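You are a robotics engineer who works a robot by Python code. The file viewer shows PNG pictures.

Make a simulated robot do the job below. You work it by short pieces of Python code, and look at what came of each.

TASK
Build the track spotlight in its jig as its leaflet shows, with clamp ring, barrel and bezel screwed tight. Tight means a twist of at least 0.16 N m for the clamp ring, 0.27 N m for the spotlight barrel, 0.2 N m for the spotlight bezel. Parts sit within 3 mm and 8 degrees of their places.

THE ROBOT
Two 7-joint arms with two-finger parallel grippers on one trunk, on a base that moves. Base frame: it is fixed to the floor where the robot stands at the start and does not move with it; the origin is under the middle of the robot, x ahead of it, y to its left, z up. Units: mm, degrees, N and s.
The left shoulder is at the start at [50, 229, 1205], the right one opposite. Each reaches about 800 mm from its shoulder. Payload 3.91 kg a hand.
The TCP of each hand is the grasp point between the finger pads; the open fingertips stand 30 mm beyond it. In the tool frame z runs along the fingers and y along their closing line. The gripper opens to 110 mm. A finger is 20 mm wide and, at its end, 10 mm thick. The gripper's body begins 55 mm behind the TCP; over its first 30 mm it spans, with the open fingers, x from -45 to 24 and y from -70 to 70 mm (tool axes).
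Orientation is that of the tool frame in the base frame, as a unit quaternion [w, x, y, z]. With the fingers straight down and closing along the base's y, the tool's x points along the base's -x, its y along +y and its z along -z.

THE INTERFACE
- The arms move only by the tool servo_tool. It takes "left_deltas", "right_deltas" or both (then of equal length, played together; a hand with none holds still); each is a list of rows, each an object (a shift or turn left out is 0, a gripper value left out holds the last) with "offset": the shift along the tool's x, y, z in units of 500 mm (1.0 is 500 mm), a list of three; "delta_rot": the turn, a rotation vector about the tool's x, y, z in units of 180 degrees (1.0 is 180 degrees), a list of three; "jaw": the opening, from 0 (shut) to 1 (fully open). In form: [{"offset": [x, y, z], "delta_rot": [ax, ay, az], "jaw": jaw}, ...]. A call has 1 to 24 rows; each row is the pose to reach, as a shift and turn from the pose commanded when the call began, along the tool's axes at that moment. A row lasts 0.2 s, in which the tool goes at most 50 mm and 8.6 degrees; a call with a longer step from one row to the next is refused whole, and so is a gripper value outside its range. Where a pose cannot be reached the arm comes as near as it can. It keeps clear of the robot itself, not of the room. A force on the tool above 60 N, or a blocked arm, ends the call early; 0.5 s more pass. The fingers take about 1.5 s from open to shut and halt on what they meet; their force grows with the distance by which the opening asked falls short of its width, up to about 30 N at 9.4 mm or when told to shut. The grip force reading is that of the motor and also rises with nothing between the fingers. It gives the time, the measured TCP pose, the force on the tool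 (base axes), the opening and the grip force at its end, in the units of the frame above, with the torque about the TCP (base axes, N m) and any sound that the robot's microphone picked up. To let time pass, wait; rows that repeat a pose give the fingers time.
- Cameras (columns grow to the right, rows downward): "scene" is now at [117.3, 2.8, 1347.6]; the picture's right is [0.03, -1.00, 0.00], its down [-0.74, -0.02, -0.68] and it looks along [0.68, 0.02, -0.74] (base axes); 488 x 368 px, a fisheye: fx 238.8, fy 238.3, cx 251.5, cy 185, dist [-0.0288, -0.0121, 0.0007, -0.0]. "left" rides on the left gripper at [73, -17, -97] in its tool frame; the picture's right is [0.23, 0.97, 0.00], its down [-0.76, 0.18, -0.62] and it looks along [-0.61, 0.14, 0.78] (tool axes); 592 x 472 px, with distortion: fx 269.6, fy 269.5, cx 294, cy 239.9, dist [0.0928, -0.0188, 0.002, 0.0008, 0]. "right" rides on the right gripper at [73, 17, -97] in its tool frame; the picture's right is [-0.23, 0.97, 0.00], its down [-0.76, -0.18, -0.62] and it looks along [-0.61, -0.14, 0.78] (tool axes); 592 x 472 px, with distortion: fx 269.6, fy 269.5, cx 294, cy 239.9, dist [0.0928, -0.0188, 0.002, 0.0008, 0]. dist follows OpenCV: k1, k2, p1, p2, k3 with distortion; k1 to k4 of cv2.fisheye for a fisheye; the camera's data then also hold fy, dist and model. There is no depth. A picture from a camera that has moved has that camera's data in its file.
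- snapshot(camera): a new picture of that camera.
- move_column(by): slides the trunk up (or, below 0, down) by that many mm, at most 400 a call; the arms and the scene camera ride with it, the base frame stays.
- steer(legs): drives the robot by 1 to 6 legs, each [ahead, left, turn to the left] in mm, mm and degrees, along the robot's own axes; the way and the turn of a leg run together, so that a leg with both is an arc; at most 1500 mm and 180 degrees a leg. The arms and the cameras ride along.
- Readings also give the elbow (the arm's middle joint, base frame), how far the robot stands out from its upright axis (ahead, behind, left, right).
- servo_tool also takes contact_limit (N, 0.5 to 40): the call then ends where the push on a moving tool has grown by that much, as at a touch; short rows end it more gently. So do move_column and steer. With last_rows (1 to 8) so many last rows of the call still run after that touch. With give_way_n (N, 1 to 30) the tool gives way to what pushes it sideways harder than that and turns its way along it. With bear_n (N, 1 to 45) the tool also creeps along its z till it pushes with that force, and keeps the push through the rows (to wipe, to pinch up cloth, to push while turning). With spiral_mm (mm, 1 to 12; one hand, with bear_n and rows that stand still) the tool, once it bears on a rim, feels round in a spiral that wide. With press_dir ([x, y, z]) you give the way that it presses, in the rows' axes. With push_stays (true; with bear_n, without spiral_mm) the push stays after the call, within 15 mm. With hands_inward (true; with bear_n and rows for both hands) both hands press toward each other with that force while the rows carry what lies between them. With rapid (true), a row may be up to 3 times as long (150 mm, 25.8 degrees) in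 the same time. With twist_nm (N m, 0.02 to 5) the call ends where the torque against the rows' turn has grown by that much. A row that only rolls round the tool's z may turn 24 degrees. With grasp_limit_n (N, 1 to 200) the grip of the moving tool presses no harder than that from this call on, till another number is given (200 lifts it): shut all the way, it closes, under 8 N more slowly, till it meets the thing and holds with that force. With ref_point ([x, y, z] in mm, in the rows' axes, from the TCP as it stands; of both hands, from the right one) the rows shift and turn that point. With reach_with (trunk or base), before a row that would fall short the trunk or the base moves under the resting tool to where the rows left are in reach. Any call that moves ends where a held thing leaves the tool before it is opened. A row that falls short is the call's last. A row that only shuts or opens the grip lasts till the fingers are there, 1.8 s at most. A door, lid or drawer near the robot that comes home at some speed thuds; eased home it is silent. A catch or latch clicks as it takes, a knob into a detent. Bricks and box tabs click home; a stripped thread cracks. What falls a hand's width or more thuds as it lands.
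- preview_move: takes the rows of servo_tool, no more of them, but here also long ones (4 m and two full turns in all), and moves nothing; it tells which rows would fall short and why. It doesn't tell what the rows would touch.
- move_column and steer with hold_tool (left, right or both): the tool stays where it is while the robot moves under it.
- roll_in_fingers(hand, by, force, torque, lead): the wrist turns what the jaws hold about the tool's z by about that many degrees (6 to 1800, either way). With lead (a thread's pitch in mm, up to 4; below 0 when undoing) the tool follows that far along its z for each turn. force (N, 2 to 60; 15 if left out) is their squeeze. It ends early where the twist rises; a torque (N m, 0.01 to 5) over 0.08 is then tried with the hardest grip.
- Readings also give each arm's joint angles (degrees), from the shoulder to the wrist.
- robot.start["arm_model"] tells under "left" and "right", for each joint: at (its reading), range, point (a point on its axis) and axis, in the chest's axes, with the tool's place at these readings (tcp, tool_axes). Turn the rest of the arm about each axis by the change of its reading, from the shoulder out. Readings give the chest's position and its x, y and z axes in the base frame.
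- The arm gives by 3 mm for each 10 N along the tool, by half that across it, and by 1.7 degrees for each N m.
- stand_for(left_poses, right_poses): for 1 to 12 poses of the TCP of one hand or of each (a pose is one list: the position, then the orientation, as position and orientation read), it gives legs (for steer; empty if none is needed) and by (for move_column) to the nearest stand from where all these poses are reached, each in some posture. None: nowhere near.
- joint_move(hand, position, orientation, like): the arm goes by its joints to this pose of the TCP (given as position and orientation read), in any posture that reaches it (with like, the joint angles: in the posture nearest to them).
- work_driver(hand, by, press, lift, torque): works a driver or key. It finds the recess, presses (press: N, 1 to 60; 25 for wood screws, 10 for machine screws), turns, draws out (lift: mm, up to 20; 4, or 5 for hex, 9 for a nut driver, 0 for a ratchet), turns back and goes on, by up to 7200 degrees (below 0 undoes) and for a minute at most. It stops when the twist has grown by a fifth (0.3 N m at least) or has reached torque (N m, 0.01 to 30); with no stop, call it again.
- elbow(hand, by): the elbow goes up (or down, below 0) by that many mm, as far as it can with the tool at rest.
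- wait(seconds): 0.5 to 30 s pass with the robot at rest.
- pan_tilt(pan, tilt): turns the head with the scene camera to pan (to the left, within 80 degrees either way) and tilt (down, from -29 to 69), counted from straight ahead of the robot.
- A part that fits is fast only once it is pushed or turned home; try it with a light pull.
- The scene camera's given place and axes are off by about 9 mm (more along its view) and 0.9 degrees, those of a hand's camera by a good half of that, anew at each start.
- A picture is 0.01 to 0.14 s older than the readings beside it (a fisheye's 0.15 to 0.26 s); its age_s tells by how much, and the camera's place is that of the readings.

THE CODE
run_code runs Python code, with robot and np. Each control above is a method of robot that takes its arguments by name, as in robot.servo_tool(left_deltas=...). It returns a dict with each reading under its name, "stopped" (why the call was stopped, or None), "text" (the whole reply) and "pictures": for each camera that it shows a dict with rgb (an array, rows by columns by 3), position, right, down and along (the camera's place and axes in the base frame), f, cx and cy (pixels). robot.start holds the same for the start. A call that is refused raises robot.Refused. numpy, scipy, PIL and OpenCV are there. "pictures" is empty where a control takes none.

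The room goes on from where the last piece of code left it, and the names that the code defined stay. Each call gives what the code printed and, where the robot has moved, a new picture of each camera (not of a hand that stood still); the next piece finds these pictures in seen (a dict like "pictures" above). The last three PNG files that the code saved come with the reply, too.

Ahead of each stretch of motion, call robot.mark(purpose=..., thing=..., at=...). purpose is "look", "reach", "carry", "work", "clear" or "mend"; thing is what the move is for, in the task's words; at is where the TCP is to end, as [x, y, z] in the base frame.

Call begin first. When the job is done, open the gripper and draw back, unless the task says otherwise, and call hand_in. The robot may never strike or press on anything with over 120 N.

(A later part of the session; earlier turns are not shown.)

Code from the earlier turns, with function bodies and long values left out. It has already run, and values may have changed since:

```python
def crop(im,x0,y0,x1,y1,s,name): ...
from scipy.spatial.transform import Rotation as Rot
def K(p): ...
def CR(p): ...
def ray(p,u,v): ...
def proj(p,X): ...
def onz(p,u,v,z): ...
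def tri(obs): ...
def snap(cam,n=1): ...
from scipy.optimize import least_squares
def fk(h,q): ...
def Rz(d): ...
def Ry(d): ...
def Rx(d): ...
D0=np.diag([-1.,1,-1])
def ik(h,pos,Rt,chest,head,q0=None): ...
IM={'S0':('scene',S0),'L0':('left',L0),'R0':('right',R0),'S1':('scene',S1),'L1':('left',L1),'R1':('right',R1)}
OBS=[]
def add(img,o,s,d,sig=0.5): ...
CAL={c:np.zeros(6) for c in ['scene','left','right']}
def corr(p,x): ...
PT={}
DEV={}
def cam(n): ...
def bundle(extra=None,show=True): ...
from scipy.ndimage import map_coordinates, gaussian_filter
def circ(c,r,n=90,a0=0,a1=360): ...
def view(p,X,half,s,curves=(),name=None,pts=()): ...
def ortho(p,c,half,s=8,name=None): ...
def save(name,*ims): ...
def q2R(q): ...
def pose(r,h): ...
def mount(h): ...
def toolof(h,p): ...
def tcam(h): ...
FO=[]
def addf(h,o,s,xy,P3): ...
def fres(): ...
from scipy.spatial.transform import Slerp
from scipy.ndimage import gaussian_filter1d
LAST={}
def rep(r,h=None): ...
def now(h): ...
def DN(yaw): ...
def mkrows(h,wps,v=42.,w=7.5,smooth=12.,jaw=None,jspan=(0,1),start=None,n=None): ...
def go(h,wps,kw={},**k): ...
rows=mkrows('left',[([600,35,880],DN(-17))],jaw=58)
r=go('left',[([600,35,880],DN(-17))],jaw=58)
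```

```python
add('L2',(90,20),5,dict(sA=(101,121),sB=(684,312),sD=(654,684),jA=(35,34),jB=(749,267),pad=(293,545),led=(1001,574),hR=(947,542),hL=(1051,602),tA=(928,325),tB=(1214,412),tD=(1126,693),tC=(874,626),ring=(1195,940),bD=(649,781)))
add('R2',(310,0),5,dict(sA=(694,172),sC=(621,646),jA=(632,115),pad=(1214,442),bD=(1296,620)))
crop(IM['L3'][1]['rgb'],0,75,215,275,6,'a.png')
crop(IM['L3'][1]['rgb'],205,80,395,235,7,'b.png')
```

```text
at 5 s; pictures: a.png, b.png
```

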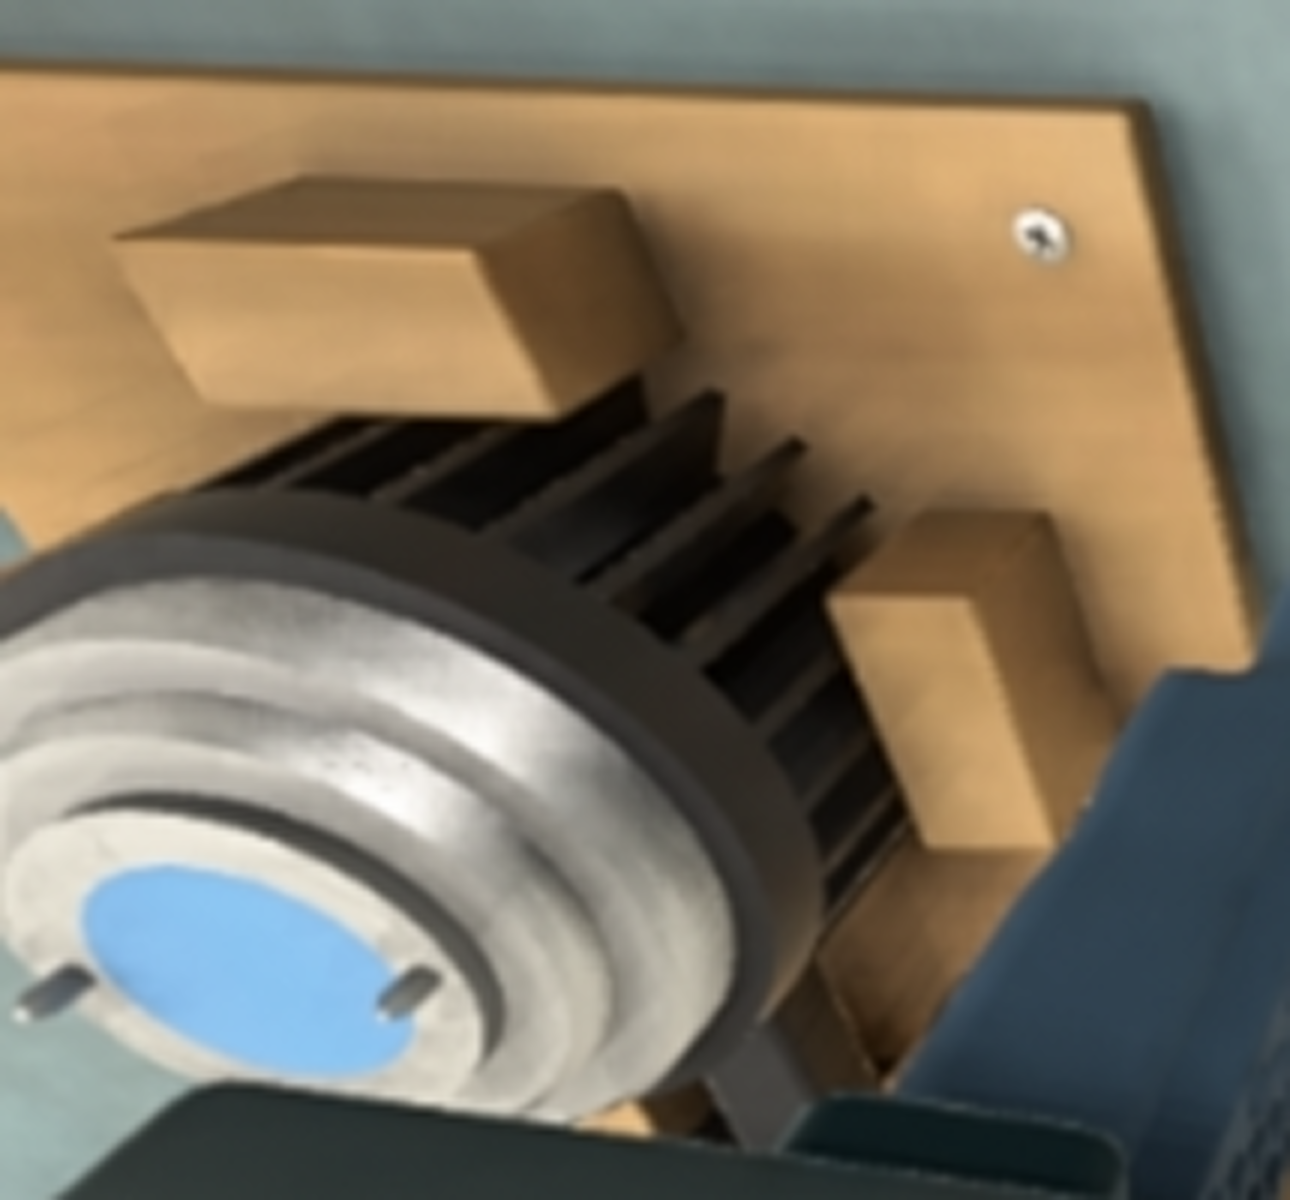

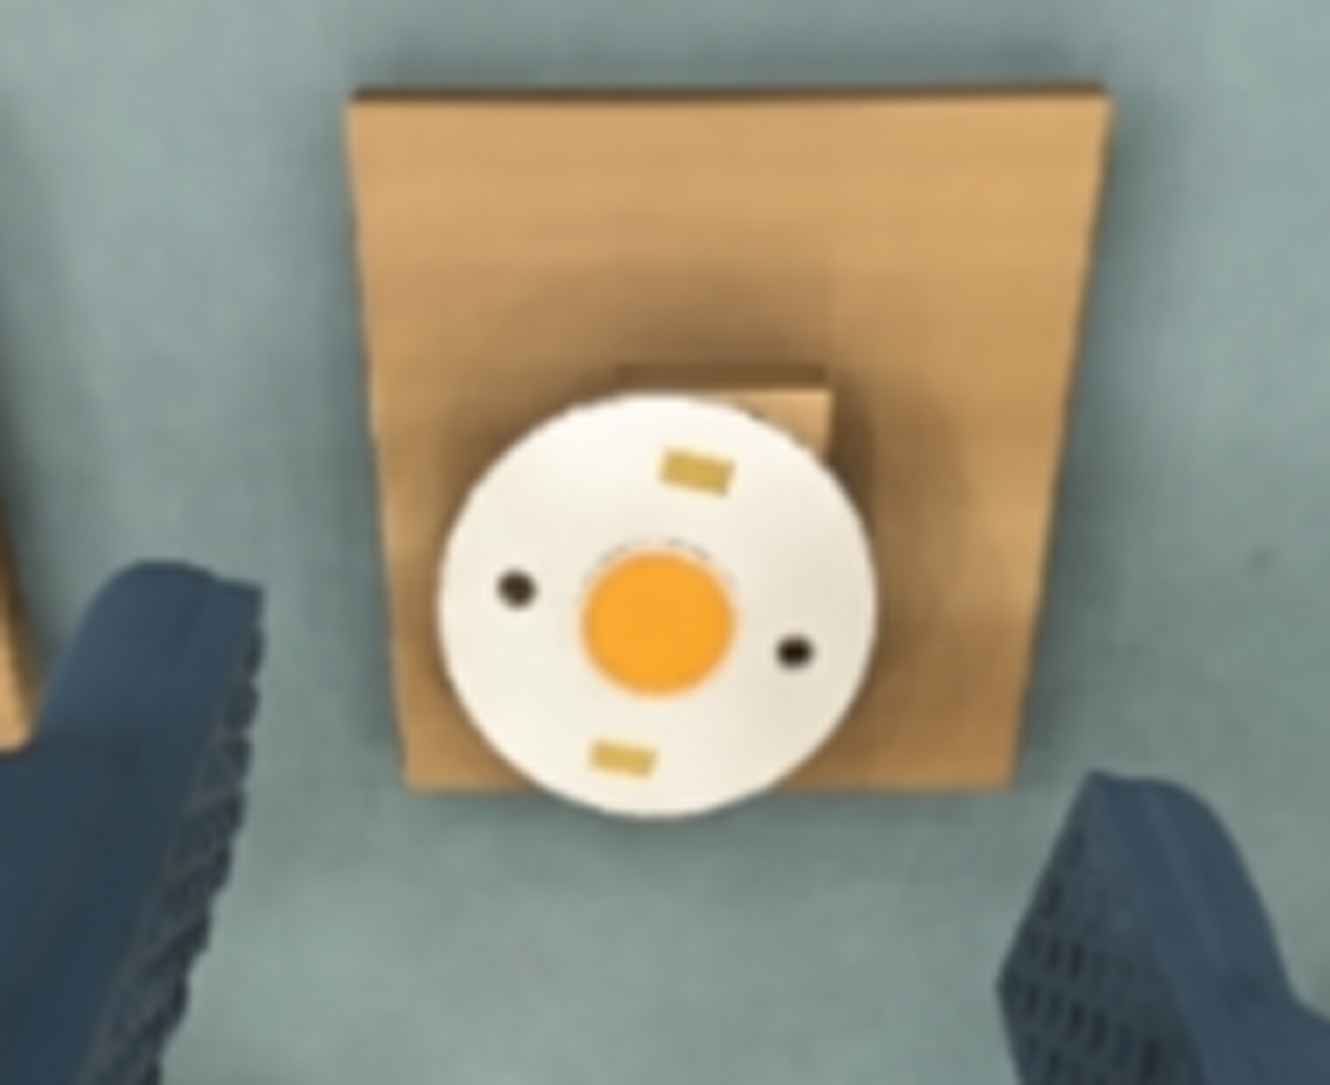

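```python
add('L3',(0,75),6,dict(sB=(1039,236),jB=(1127,113),pad=(247,968),tipR=(21,1016),tipL=(381,1016),kA=(116,238),kB=(472,248),kC=(556,415),kD=(829,597),kE=(970,596)))
add('L3',(205,80),7,dict(led=(658,624),hR=(517,588),hL=(794,651),tA=(347,102),tB=(1111,97),tD=(1012,788),tC=(405,790)),0.4)
add('L2',(90,20),5,dict(kA=(276,196),kB=(449,249),kC=(451,333),kD=(544,454),kE=(617,468)))
add('R2',(310,0),5,dict(tipR=(1131,470),tipL=(1343,427),kA=(1030,80),kB=(1245,32),kC=(1218,138)))
addf('left',(205,80),7,(263,588),(10,-29.05,30));addf('left',(205,80),7,(1091,772),(10,29.05,30));addf('left',(205,80),7,(996,985),(-10,29.05,30))
def fres(): return np.concatenate([(proj(tcam(h),X*[.95,1,1])[0]-uv)/0.6 for h,X,uv in FO])
bundle(fres);print(fres()*.6)
print(now('left'))
```

```text
cost 43.20268725134525
scene [-2.03, 7.09, 3.26, -0.71, -0.02, -0.35]
left [-1.69, 2.2, 9.32, -0.2, -0.22, -0.28]
right [4.5, -0.16, -7.17, -0.39, 0.47, -0.55]
bD [656.4 -34.  826. ]
bez [ 578.7 -210.8  816.4]
disc [ 711.4 -199.6  805.3]
hL [604.6  47.  811.7]
hR [597.3  23.1 811.8]
jA [ 552.8 -142.3  801.7]
jB [559.6 -22.5 802.4]
kA [562.3 -96.2 824.5]
kB [564.  -69.6 824.7]
kC [576.7 -69.5 825.7]
kD [593.9 -54.8 824.9]
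kE [593.3 -40.7 827.2]
led [600.9  35.2 812.5]
pad [605.3 -85.3 865.1]
pinL [606.4 -72.9 866.6]
pinR [604.8 -97.7 866.6]
refl [ 814.3 -266.9  830.6]
ring [683.3 102.1 806.6]
sA [ 562.6 -133.1  804.8]
sB [568.8 -33.2 804.8]
sC [ 637.4 -137.8  804.8]
sD [643.5 -37.8 804.8]
tA [562.   13.  801.5]
tB [565.6  72.3 801.5]
tC [621.5   9.1 801.5]
tD [625.   69.  801.5]
tipL [606.5 -73.  869.7]
tipR [604.8 -97.8 869.6]
res ('R1', 'tC') [0.9 1. ]
res ('L3', 'pad') [0.  1.1]
res ('L2', 'kA') [ 1.  -0.7]
res ('R2', 'kB') [-0.1 -1.1]
[-0.3 -0.6  0.2  0.4  0.2  0.1 -0.2  0.2 -0.3  0.2  0.2 -0.   0.3  0.2
  0.1 -0.4  1.3  0.1 -0.4 -0.2 -0.4 -0. ]
(array([599.3,  34.9, 876.4]), array([[-1. ,  0.3, -0. ],
       [ 0.3,  1. ,  0. ],
       [ 0. ,  0. , -1. ]]))
at 5 s; pictures: none, as the robot has not moved
```

```python
def fitstep(p,pts,c,z0,r0):
    rays=[ray(p,u,v) for u,v in pts]
    def f(x): return [np.linalg.norm((o+d*(x[0]-o[2])/d[2])[:2]-c[:2])-x[1] for o,d in rays]
    s=least_squares(f,[z0,r0]);return np.round(s.x,1),np.round(s.fun,1)
def cp(o,s,l): return [(o[0]+(x+.5)/s-.5,o[1]+(y+.5)/s-.5) for x,y in l]
AX=(PT['tipL']+PT['tipR'])/2;print(AX)
p=cam('L3')
for n,l,z,r_ in [('top',[(150,808),(300,843),(420,920),(483,1020),(470,1080),(10,880),(60,820),(200,1072),(100,1020)],865,15),
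 ('pad',[(160,864),(82,915),(330,1074),(415,1030),(300,893),(170,1015)],865,10),
 ('s2top',[(90,735),(10,752),(260,760),(420,840),(530,940),(570,1040),(545,1100)],862,20),
 ('s2bot',[(130,690),(20,712),(300,725),(480,815),(590,930),(610,1020)],857,20),
 ('s3top',[(110,637),(10,660),(300,670),(520,785),(640,930)],857,25),
 ('s3bot',[(210,577),(50,605),(400,622),(600,745),(720,890),(732,970)],850,25),
 ('body',[(180,533),(50,560),(400,570),(620,700),(760,880),(770,970)],850,29)]:
    print(n,fitstep(p,cp((0,75),6,l),AX,z,r_))
def edgefit(p,c,r,sign=-1,a0=0,a1=360,w=2.0,n=72,chan=None,fixr=False):
    g=p['rgb'].astype(float);g=g.mean(2) if chan is None else g@np.array(chan,float);c=np.array(c,float)
    for it in range(3):
        A=np.radians(np.linspace(a0,a1,n)) if np.isscalar(a0) else np.radians(np.concatenate([np.arange(a,b,4.) for a,b in zip(a0,a1)]));rr=np.linspace(r-w,r+w,41);E=[]
        for a in A:
            X=np.c_[c[0]+rr*np.cos(a),c[1]+rr*np.sin(a),np.full(41,c[2])];uv=proj(p,X)
            pr=map_coordinates(g,[uv[:,1],uv[:,0]],order=3);d=sign*np.gradient(gaussian_filter1d(pr,1.5));E.append(X[np.argmax(d)])
        E=np.array(E)
        s=least_squares(lambda x:np.r_[np.linalg.norm(E[:,:2]-x[:2],axis=1)-x[2],(x[2]-r)*(30 if fixr else 0)],[c[0],c[1],r],loss='soft_l1',f_scale=.2)
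        c[:2]=s.x[:2];r=s.x[2]
    return c,round(r,2),round(float(np.median(abs(s.fun))),2),E
for n in ['L1','L2','L3']: print(n,edgefit(cam(n),[600.9,35.1,811.7],19)[:3],edgefit(cam(n),[683.3,102,806.6],15.5,1)[:3] if n!='L3' else '')
```

```text
[605.7 -85.4 869.7]
top (array([864.1,  14.9]), array([-0.1,  0.2, -0. , -0.2,  0.2, -0.1, -0.1, -0.2,  0.3]))
pad (array([864.3,  10.3]), array([-0.2,  0.3,  0.4,  0. , -0. , -0.5]))
s2top (array([862.6,  20. ]), array([-0. , -0.2,  0.2, -0.1, -0.1,  0.1,  0.2]))
s2bot (array([858.9,  21.3]), array([ 0.2,  0.1, -0.2,  0.1,  0.1, -0.2]))
s3top (array([857.1,  24.4]), array([ 0.3, -0.1,  0.3,  0.1, -0.6]))
s3bot (array([850.1,  26.1]), array([ 0.1, -0.1,  0.1, -0.3,  0.2,  0. ]))
body (array([847.3,  28.3]), array([ 0. ,  0.1,  0.5, -0.2, -0.3, -0.2]))
L1 (array([601. ,  35.1, 811.7]), np.float64(19.19), 0.1) (array([683.5, 101.9, 806.6]), np.float64(15.53), 0.2)
L2 (array([601.3,  35.1, 811.7]), np.float64(19.24), 0.1) (array([683.7, 102. , 806.6]), np.float64(15.38), 0.2)
L3 (array([601. ,  35. , 811.7]), np.float64(19.09), 0.01)
at 5 s; pictures: none, as the robot has not moved
```

```python
robot.mark(purpose="reach",thing="LED board",at=[601,35,838.5])
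r=go('left',[([601,35,838.6],DN(-17))],jaw=46,v=20)
IM['L4']=('left',snap('left',6));t,Rt=now('left');print(t,Rot.from_matrix(Rt@D0).as_euler('zyx',degrees=True))
p=cam('L4');print(edgefit(p,[601,35,811.7],19,a0=(130,-60),a1=(230,40))[:3])
view(p,[601,35,811.7],75,8,[circ([601,35,811.7],19)],'a.png',pts=[PT['hL'],PT['hR']]+[t+Rt@np.array([x,y,30]) for x in(-9.5,9.5) for y in(-23,23)])
```

```text
4 rows; preview: every row is in reach
t 6.3 stopped: None
left [601.8  34.5 839.8] yaw,pitch,roll [-16.8  -0.    0.1] F [1.0, -0.5, 0.3] T [0.03, 0.0, 0.0] w 45.8 g 0.0 q [75.3, 37.1, -92.5, 118.1, -105.7, 85.6, -113.1]
  | left joints allow a turn about the tool's z of: [60.0, -300.0]
[600.4  33.3 840.9] [-17.1  -0.1   0. ]
(array([601.4,  33.6, 811.7]), np.float64(19.47), 0.1)
a.png origin (227, 120) scale 8
at 6 s; pictures: scene, left, a.png
```

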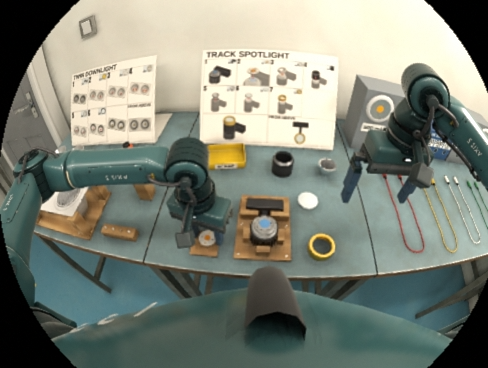

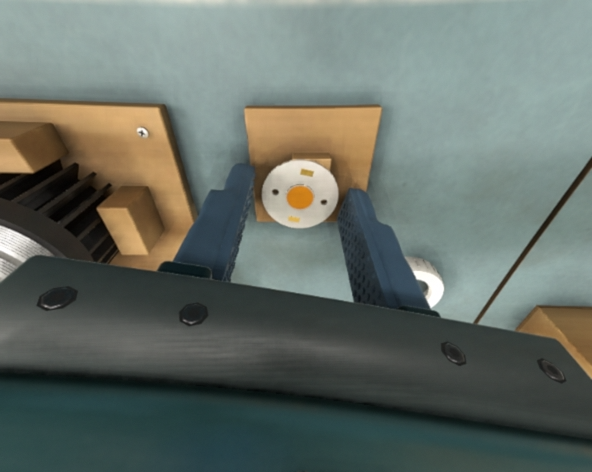

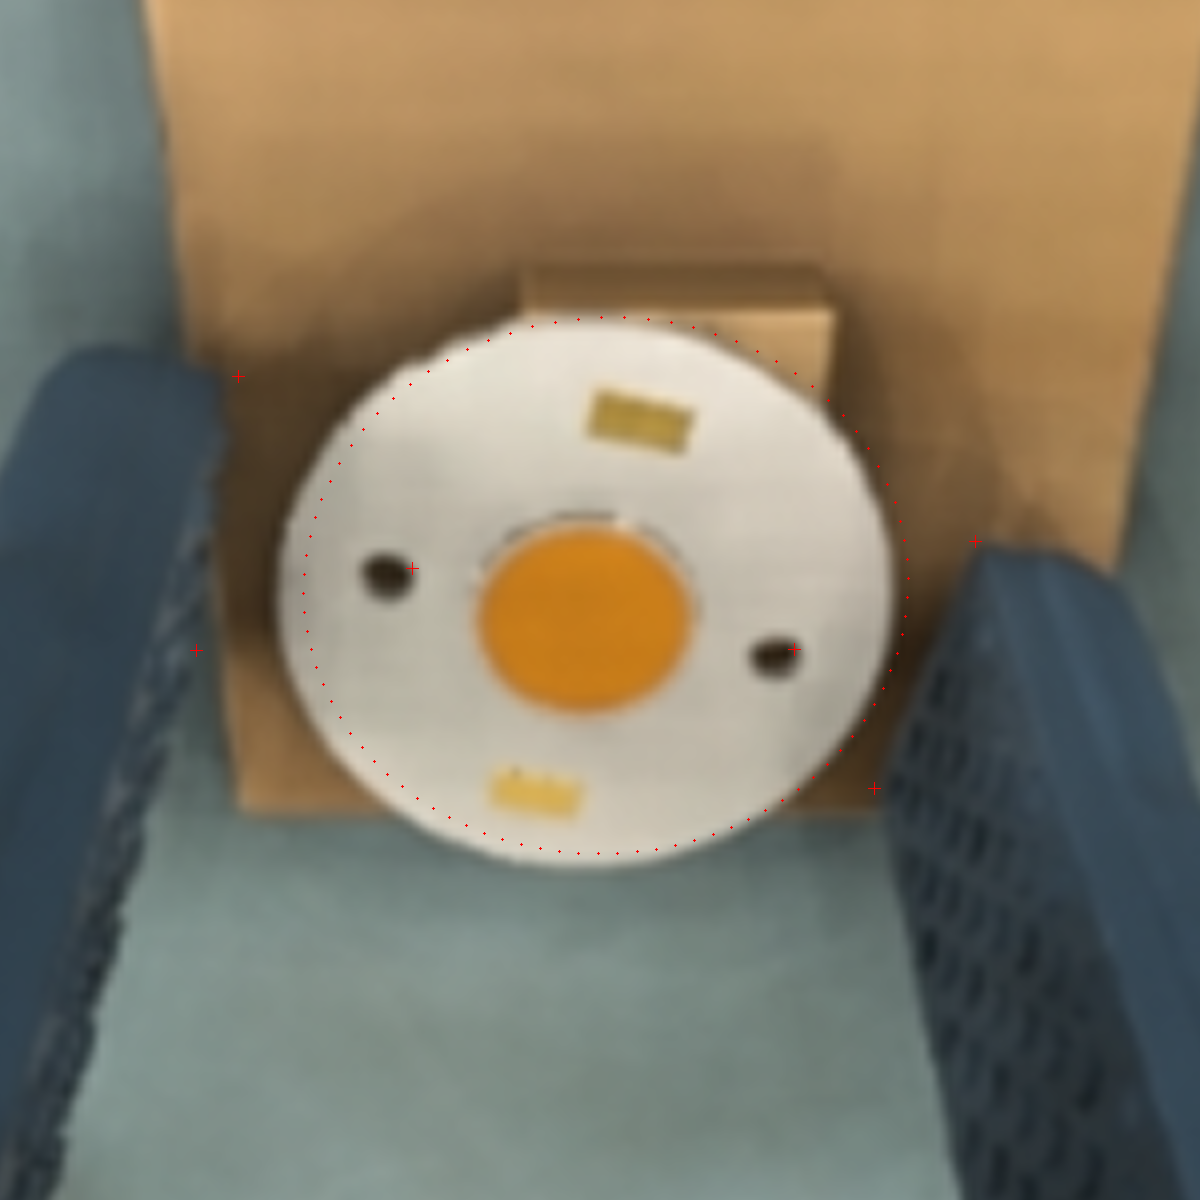

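```python
add('L4',(227,120),8,dict(hR=(388,577),hL=(775,656),led=(584,619),tC=(238,808)),0.4)
crop(IM['L4'][1]['rgb'],90,90,400,230,4,'a.png')
```

```text
at 6 s; pictures: a.png
```

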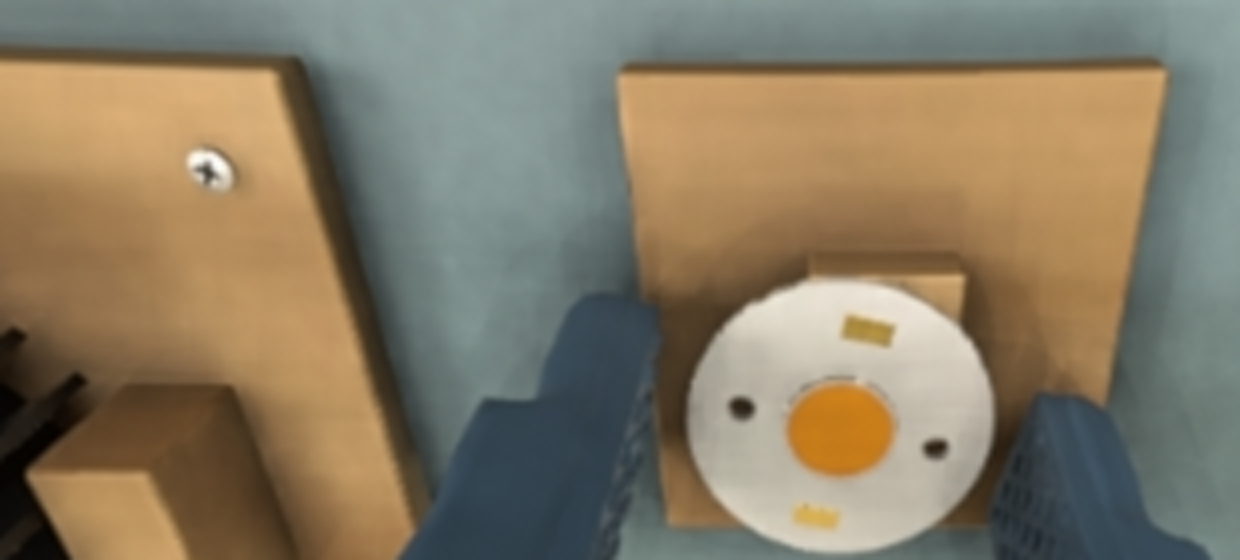

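```python
add('L4',(90,90),4,dict(sB=(209,172),jB=(277,69),tA=(617,73),tB=(1167,69),kD=(27,472),kE=(147,472)))
OBS[:]=[o for o in OBS if not(o[0]=='L2' and o[1] in('kE','kD'))]
addf('left',(227,120),8,(222,372),(10,-22.9,30));addf('left',(227,120),8,(980,546),(10,22.9,30));addf('left',(227,120),8,(886,795),(-10,22.9,30))
import inspect
def bundle(extra=None,show=True):
    names=sorted({o[1] for o in OBS if sum(k[1]==o[1] for k in OBS)>1});ims=list(IM)
    for n in names:
        if n not in PT: PT[n]=tri([(cam(o[0]),o[2],o[3]) for o in OBS if o[1]==n])[0]
    cs=list(CAL);x0=np.r_[np.concatenate([CAL[c] for c in cs]),np.concatenate([DEV.get(i,np.zeros(6)) for i in ims]),np.concatenate([PT[n] for n in names])]
    grp={i:[o for o in OBS if o[0]==i and o[1] in names] for i in ims}
    def un(x):
        for k,c in enumerate(cs): CAL[c]=x[6*k:6*k+6].copy()
        for k,c in enumerate(ims): DEV[c]=x[18+6*k:24+6*k].copy()
        b=18+6*len(ims)
        for k,n in enumerate(names): PT[n]=x[b+3*k:b+3*k+3].copy()
    def f(x):
        un(x);r=[]
        for i in ims:
            g=grp[i]
            if g: r.append(((proj(cam(i),[PT[o[1]] for o in g])-np.array([o[2:4] for o in g]))/np.array([o[4] for o in g])[:,None]).ravel())
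        for c in cs: r.append(CAL[c]/(np.array([5,5,10,.5,.5,.5]) if c=='scene' else np.array([3,3,7,.35,.35,.35])))
        for i in ims: r.append(DEV[i]/np.array([.8,.8,.8,.1,.1,.1]))
        r.append([(PT[a][2]-PT[b][2])/.2 for a,b in [('sA','sB'),('sA','sC'),('sA','sD'),('pinR','pinL'),('tipR','tipL'),('hR','hL'),('tA','tB'),('tA','tC'),('tA','tD'),('jA','jB')]])
        if extra: r.append(extra())
        return np.concatenate(r)
    s=least_squares(f,x0,loss='soft_l1',f_scale=2);un(s.x)
    print('cost',s.cost)
    for c in cs: print(c,np.round(CAL[c],2).tolist())
    if show:
        print('; '.join(f'{n} {PT[n]}' for n in names))
        for o in OBS:
            if o[1] in names:
                e=proj(cam(o[0]),PT[o[1]])[0]-o[2:4]
                if np.linalg.norm(e)>1.0: print('res',o[:2],e)
def fres(): return np.concatenate([(proj(tcam(h),X*[.95,1,1]+[0,np.sign(X[1])*.3,0])[0]-uv)/0.6 for h,X,uv in FO])
def tool(n):
    h=IM[n][0];c=cam(n);k=tcam(h);Rt=CR(c)@CR(k).T;return c['position']-Rt@k['position'],Rot.from_matrix(Rt).as_matrix()
def ypr(Rt): return Rot.from_matrix(Rt@D0).as_euler('zyx',degrees=True)
bundle(fres);print(fres()*.6)
for n in ['L1','L2','L3','L4']: print(n,tool(n)[0],ypr(tool(n)[1]),np.round(DEV[n],2).tolist())
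t,Rt=tool('L4');print(Rt.T@(PT['hL']-t),Rt.T@(PT['hR']-t))
```

```text
cost 52.00570844099498
scene [-1.94, 6.72, 3.22, -0.71, 0.02, -0.34]
left [-1.22, 2.34, 8.9, -0.15, -0.38, -0.33]
right [4.59, 0.09, -8.07, -0.35, 0.45, -0.51]
bD [655.5 -34.5 827.8]; bez [ 577.9 -210.8  818. ]; disc [ 710.2 -199.7  807. ]; hL [603.8  46.3 813.5]; hR [596.6  22.6 813.5]; jA [ 552.1 -142.4  803.8]; jB [559.1 -23.2 803.8]; kA [561.6 -96.5 826.4]; kB [563.4 -69.9 826.5]; kC [575.9 -69.9 827.5]; kD [592.6 -54.2 828. ]; kE [592.7 -41.  828.9]; led [600.4  34.5 813.6]; pad [604.6 -85.6 866.6]; pinL [605.7 -73.2 868. ]; pinR [604.1 -97.9 868. ]; refl [ 812.8 -266.9  832. ]; ring [682.5 101.1 807.9]; sA [ 561.8 -133.3  806.6]; sB [568.2 -33.6 806.6]; sC [ 636.4 -138.1  806.6]; sD [642.5 -38.3 806.6]; tA [561.4  12.4 803. ]; tB [565.   71.6 803. ]; tC [620.6   8.4 802.9]; tD [624.3  68.3 803. ]; tipL [605.8 -73.2 871.3]; tipR [604.1 -98.  871.3]
res ('R1', 'tC') [0.7 0.8]
res ('L2', 'jB') [-1.1  0.2]
res ('L2', 'kA') [ 0.8 -0.6]
res ('R2', 'kB') [-0.2 -1. ]
[-0.6 -0.5 -0.1  0.3  0.4  0.3  0.1  0.3 -0.2  0.3  0.2 -0.1  0.2  0.2
  0.  -0.5  0.7  0.1 -0.2 -0.  -0.1  0.1  1.6  0.6 -0.5 -0.5 -1.3 -0.7]
L1 [ 573.8   38.  1095.5] [-2.   0.1 -0. ] [0.26, 0.22, 0.02, -0.02, 0.03, -0.01]
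L2 [ 574.    38.  1016.7] [-2.  0. -0.] [-0.38, -0.76, 0.26, 0.03, -0.06, 0.04]
L3 [598.9  34.6 877.9] [-17.    0.1  -0. ] [-0.3, 0.71, -1.41, 0.03, -0.01, -0.08]
L4 [600.8  34.  840.1] [-17.1  -0.1   0.1] [0.66, -0.3, 0.8, -0.01, 0.03, 0.01]
[ 0.7 12.6 26.6] [  0.6 -12.2  26.5]
at 6 s; pictures: none, as the robot has not moved
```

```python
r=robot.servo_tool(left_deltas=[{'jaw':0.0}],grasp_limit_n=18);rep(r,'left')
IM['L5']=('left',snap('left',6))
crop(IM['L5'][1]['rgb'],227,120,377,270,8,'a.png')
```

```text
t 7.0 stopped: None
left [602.   34.6 839.9] yaw,pitch,roll [-16.8  -0.    0.1] F [-0.2, 0.3, 0.4] T [0.02, 0.01, 0.02] w 37.5 g 17.4 q [75.3, 37.1, -92.5, 118.1, -105.7, 85.7, -113.1]
  | left joints allow a turn about the tool's z of: [60.0, -300.0]
at 7 s; pictures: scene, left, a.png
```

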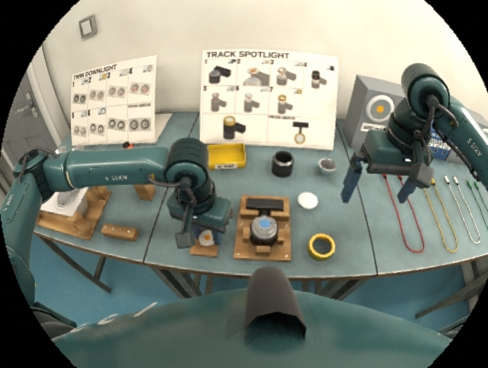

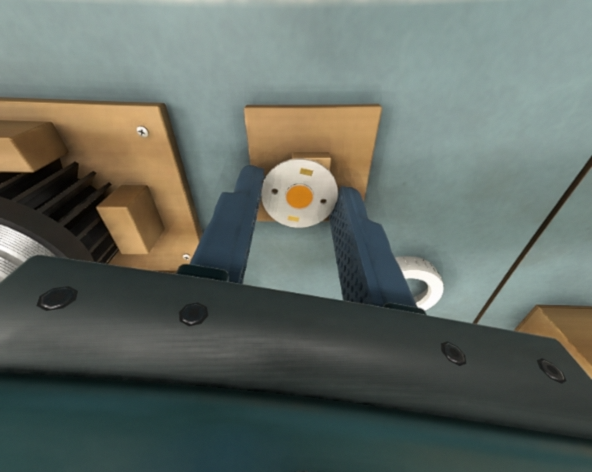

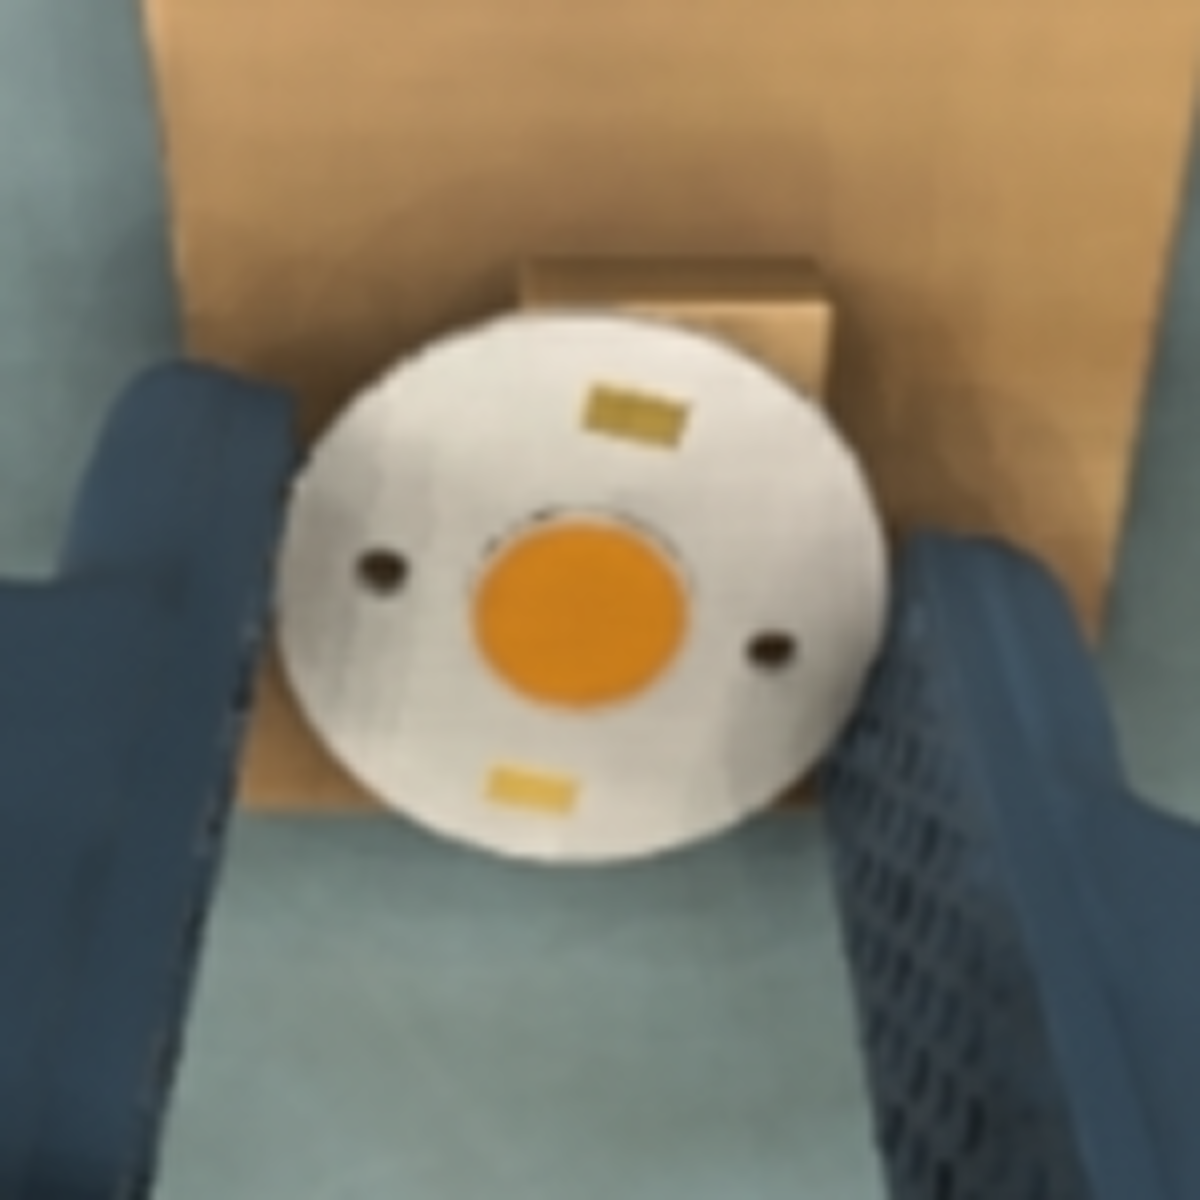

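```python
AX=(PT['tipL']+PT['tipR'])/2
robot.mark(purpose="carry",thing="LED board",at=[AX[0],AX[1],893])
r=go('left',[([601,34,880],DN(-15)),([603,5,930],DN(-11)),([AX[0]+.6,AX[1],930],DN(-3.8))],v=35,start=tool('L4'))
IM['L6']=('left',snap('left',6))
crop(IM['L6'][1]['rgb'],225,90,375,240,8,'a.png')
crop(IM['L6'][1]['rgb'],170,20,450,240,5,'b.png')
```

```text
7 rows; preview: every row is in reach
t 8.9 stopped: None
left [605.1 -83.3 934. ] yaw,pitch,roll [-3.8  0.  -0.1] F [-0.3, -0.2, 0.0] T [0.01, 0.0, -0.02] w 37.4 g 17.2 q [84.6, 14.7, -84.8, 105.9, -94.1, 95.0, -91.0]
  | left joints allow a turn about the tool's z of: [80.0, -260.0]
at 9 s; pictures: scene, left, a.png, b.png
```

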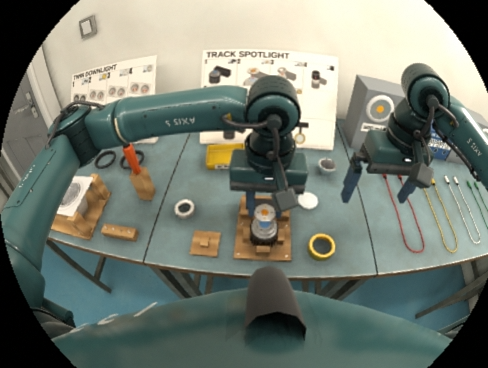

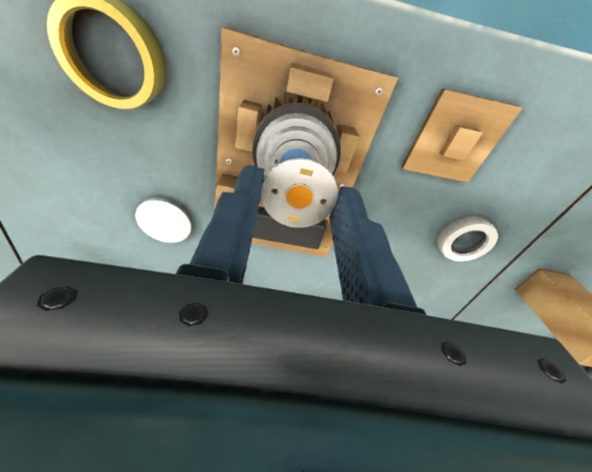

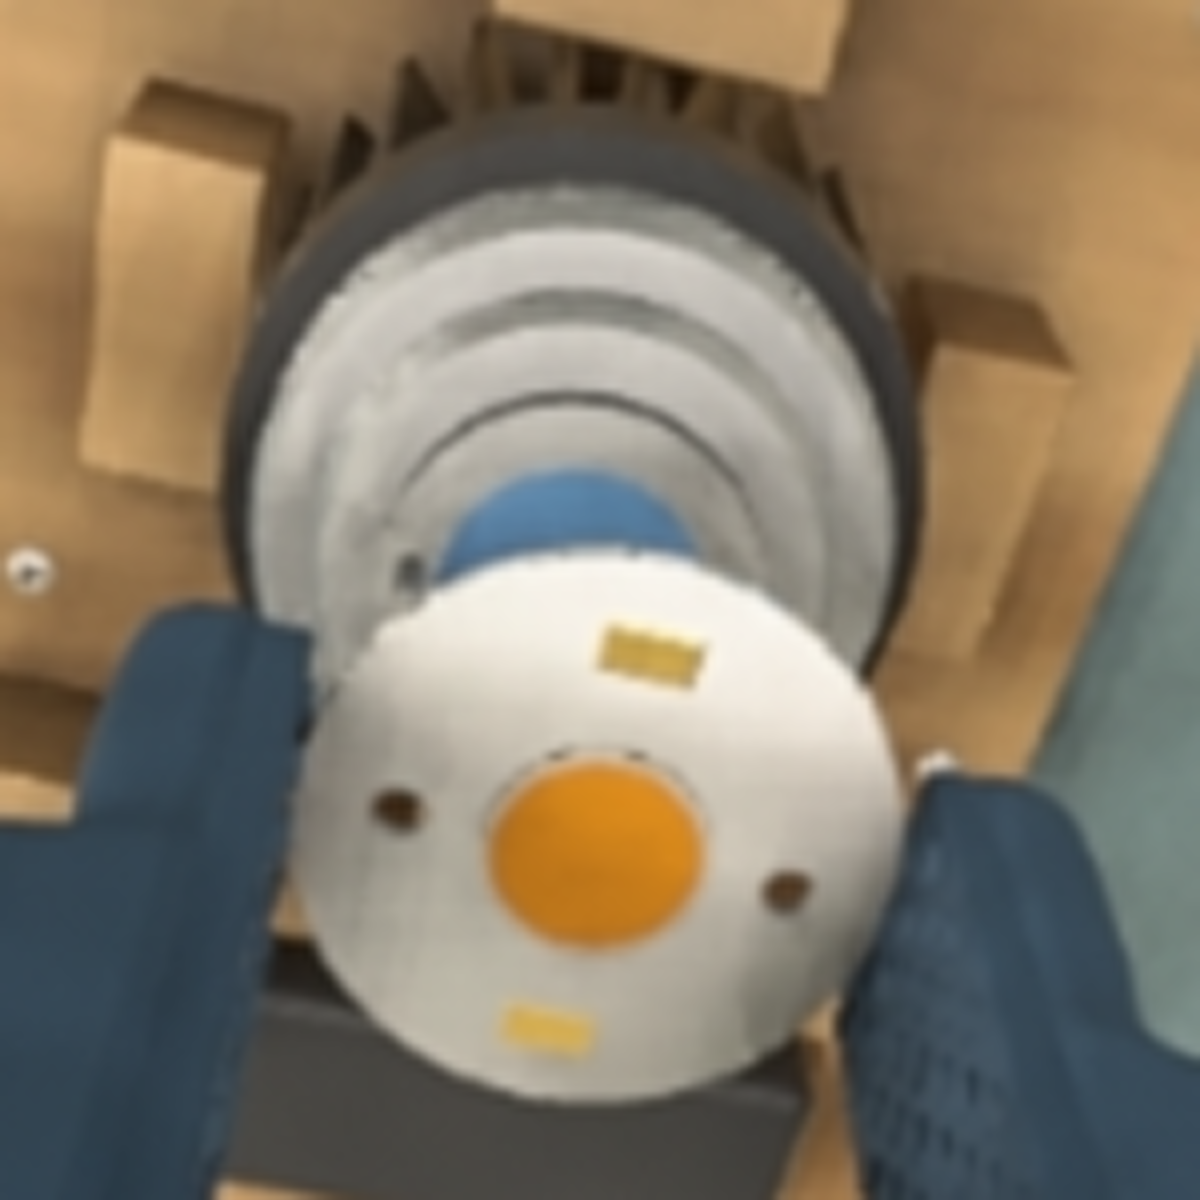

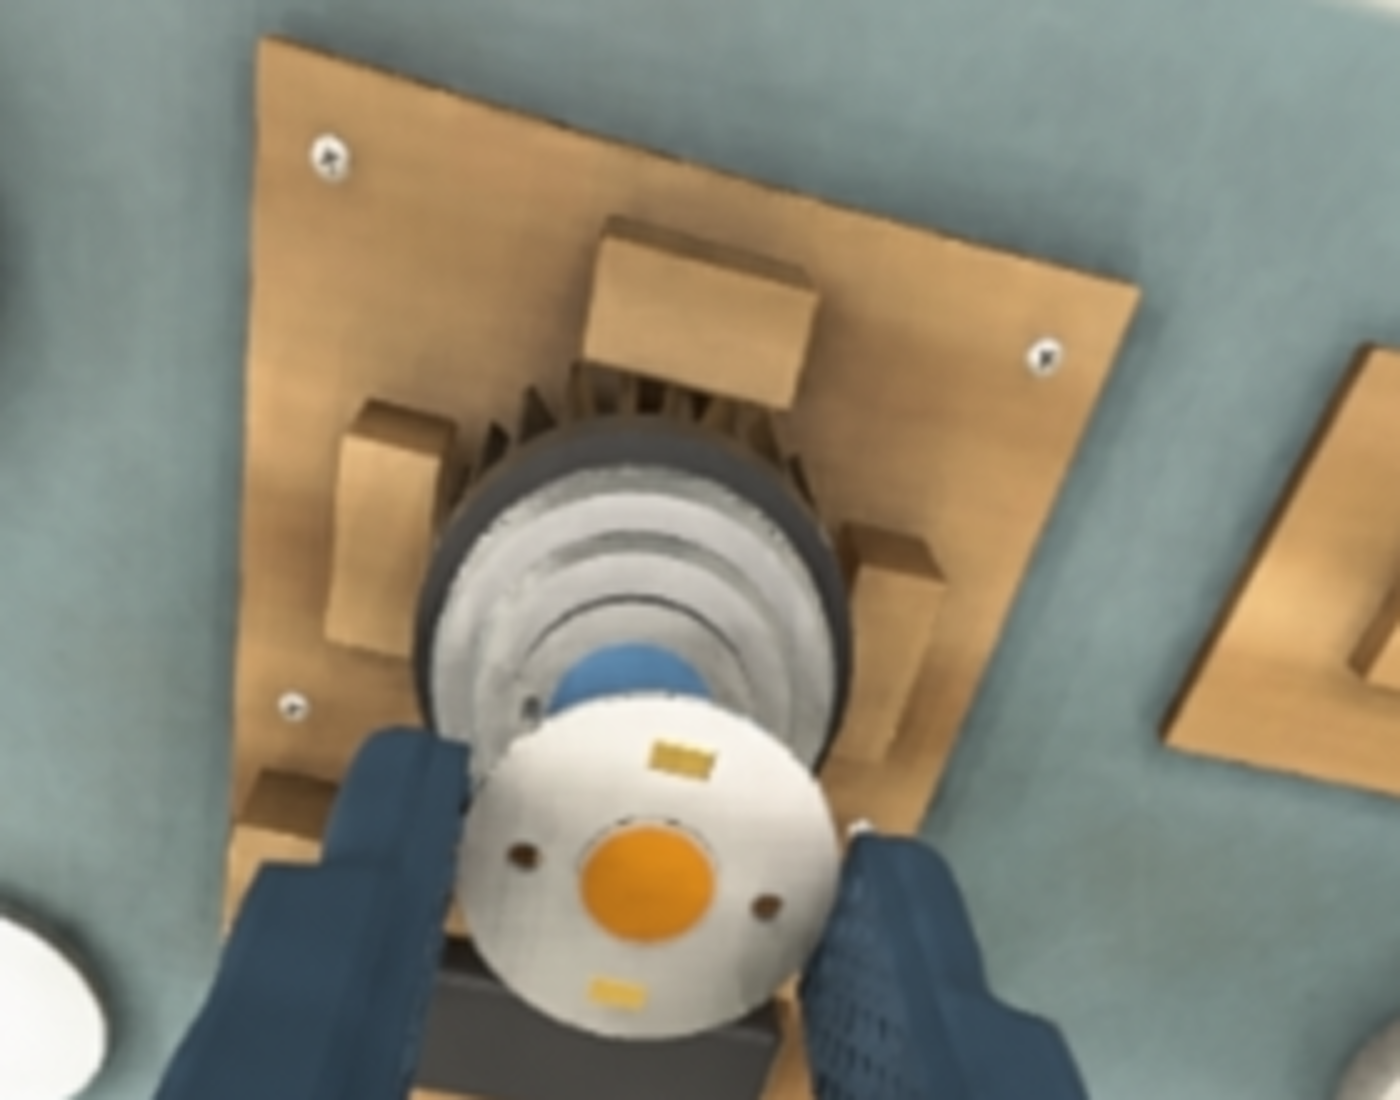

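```python
add('L6',(170,20),5,dict(sA=(329,158),sB=(1045,357),sC=(292,707),jA=(260,38),jB=(1142,290),kA=(603,236),kB=(821,293),kC=(790,408),kD=(858,565),kE=(946,585),tA=(1372,349),tC=(1168,744)),0.4)
add('L6',(225,90),8,dict(tipR=(407,590)),0.4)
bundle(fres)
t,Rt=tool('L6');p=cam('L6');print(t,ypr(Rt))
zl=(t+Rt@[0,0,26.5])[2]
hs=[onz(p,u,v,zl) for u,v in cp((225,90),8,[(397,810),(787,891)])]
print('holes',hs,np.linalg.norm(hs[0]-hs[1]),np.degrees(np.arctan2(*(hs[1]-hs[0])[:2])));print('tips',PT['tipR'],PT['tipL'])
AX=(PT['tipL']+PT['tipR'])/2;print(AX,(hs[0]+hs[1])/2)
print('pad',edgefit(p,[AX[0],AX[1],PT['pad'][2]],10.2,chan=(-1,0,1),a0=125,a1=235,w=1.5)[:3])
print('led',edgefit(p,[*((hs[0]+hs[1])/2)[:2],zl],19,a0=(-50,130),a1=(60,140))[:3])
view(p,AX,70,8,[circ([*AX[:2],866],15),circ([*AX[:2],864.2],20),circ([*AX[:2],858.6],25),circ([*AX[:2],866.3],10.2)],'a.png',pts=[PT['tipR']])
```

```text
cost 62.39101130880901
scene [-2.17, 6.7, 3.27, -0.71, 0.02, -0.36]
left [-1.17, 2.53, 8.91, -0.08, -0.4, -0.34]
right [4.43, 0.15, -8.09, -0.33, 0.5, -0.51]
bD [655.2 -34.2 828.2]; bez [ 577.8 -210.5  818.3]; disc [ 709.9 -199.4  807.4]; hL [603.5  46.4 813.9]; hR [596.3  22.7 813.9]; jA [ 551.9 -142.1  804.4]; jB [558.9 -22.8 804.4]; kA [561.5 -96.5 826.7]; kB [563.  -69.5 826.9]; kC [575.7 -69.7 827.8]; kD [593.3 -55.3 826.6]; kE [593.8 -42.4 826.9]; led [600.2  34.7 813.8]; pad [604.4 -85.3 867. ]; pinL [605.5 -72.9 868.3]; pinR [604.  -97.7 868.3]; refl [ 812.4 -266.4  832.5]; ring [682.2 101.2 808.2]; sA [ 561.7 -133.1  807. ]; sB [568.  -33.4 807. ]; sC [ 636.3 -137.8  807. ]; sD [642.2 -38.1 807. ]; tA [561.2  12.4 803.2]; tB [564.9  71.7 803.2]; tC [620.2   8.7 803.2]; tD [624.1  68.4 803.2]; tipL [605.7 -73.  871.6]; tipR [603.9 -97.9 871.6]
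res ('R2', 'kB') [ 0.3 -1.4]
[604.7 -83.9 932.9] [-3.8  0.1 -0.1]
holes [array([602.9, -96.5, 906.4]), array([604.4, -71.6, 906.4])] 24.894940071330915 3.4745701028098335
tips [603.9 -97.9 871.6] [605.7 -73.  871.6]
[604.8 -85.5 871.6] [603.7 -84.  906.4]
pad (array([605. , -85.5, 867. ]), np.float64(10.45), 0.07)
led (array([603.7, -84. , 906.4]), np.float64(19.07), 0.01)
a.png origin (226, 98) scale 8
at 9 s; pictures: a.png
```

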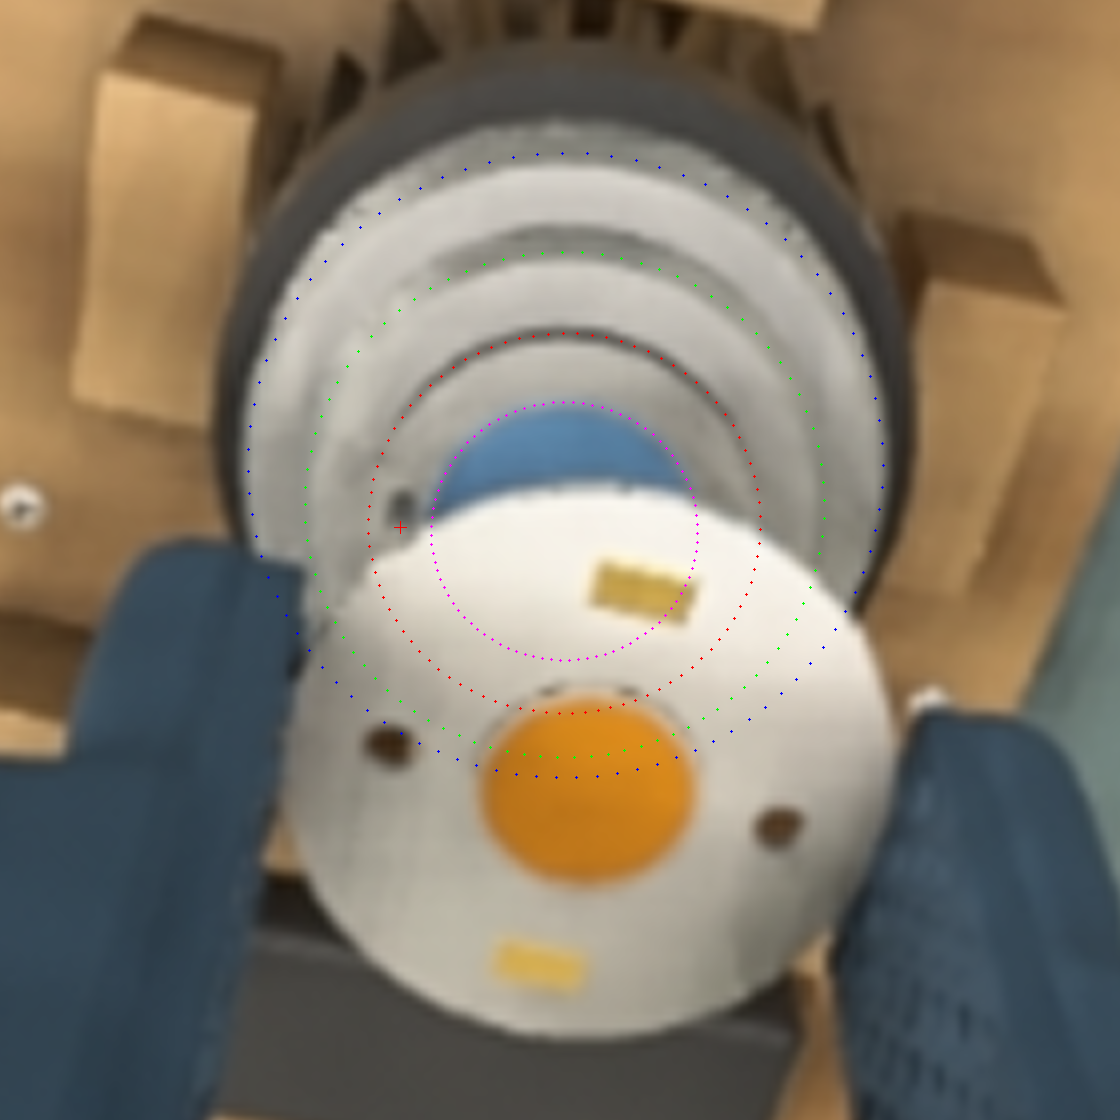

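```python
def rel(h,d,dyaw=0,n=3,Rt=None,jaw=None,kw={},hold=0,quiet=False):
    if Rt is None: Rt=pose(LAST['r'],h)[1]
    wt=np.ones(n)
    if n>=3: wt[0]=.7;wt[-1]=.4
    rows=[]
    for f in list(np.cumsum(wt)/wt.sum())+[1.]*hold:
        row={'offset':(Rt.T@np.array(d,float)*f/500).tolist(),'delta_rot':(Rt.T@np.array([0,0,dyaw*f/180])).tolist()}
        if jaw is not None: row['jaw']=jaw/110
        rows.append(row)
    r=robot.servo_tool(**{h+'_deltas':rows},**kw);rep(r,h);return r
def blob(p,X,rad=3.0,sign=-1,chan=None):
    g=p['rgb'].astype(float);g=g.mean(2) if chan is None else g@np.array(chan,float)
    u,v=proj(p,X)[0] if len(X)==3 else X
    for it in range(6):
        yy,xx=np.mgrid[int(v)-9:int(v)+11,int(u)-9:int(u)+11];a=g[np.clip(yy,0,471),np.clip(xx,0,591)];d=np.hypot(xx-u,yy-v)
        bg=np.median(a[(d>rad+.5)&(d<rad+3)]);w=np.clip(sign*(a-bg),0,None)*(d<rad+.8)
        u,v=(w*xx).sum()/w.sum(),(w*yy).sum()/w.sum()
    return u,v
def locate(n,names,sig=.4):
    # pose of one new picture from known landmarks
    ob=[o for o in OBS if o[0]==n and o[1] in PT]
    def f(x):
        DEV[n]=x;return np.r_[((proj(cam(n),[PT[o[1]] for o in ob])-np.array([o[2:4] for o in ob]))/sig).ravel(),x/np.array([.9,.9,.9,.1,.1,.1])]
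    s=least_squares(f,np.zeros(6),loss='soft_l1');DEV[n]=s.x;print(n,'dev',np.round(s.x,2).tolist(),'res',np.round(s.fun[:-6]*sig,1).tolist())
r=rel('left',[1.1,-1.5,-30.2],dyaw=-0.3,n=3)
IM['L7']=('left',snap('left',6))
crop(IM['L7'][1]['rgb'],190,20,440,240,5,'b.png')
```

```text
t 10.0 stopped: None
left [608.3 -84.9 902.1] yaw,pitch,roll [-3.8  0.1 -0.1] F [-0.2, 0.5, 0.1] T [0.02, -0.05, 0.04] w 37.4 g 17.2 q [81.7, 14.6, -87.6, 104.9, -97.7, 92.2, -91.9]
  | left joints allow a turn about the tool's z of: [80.0, -270.0]
at 10 s; pictures: scene, left, b.png
```

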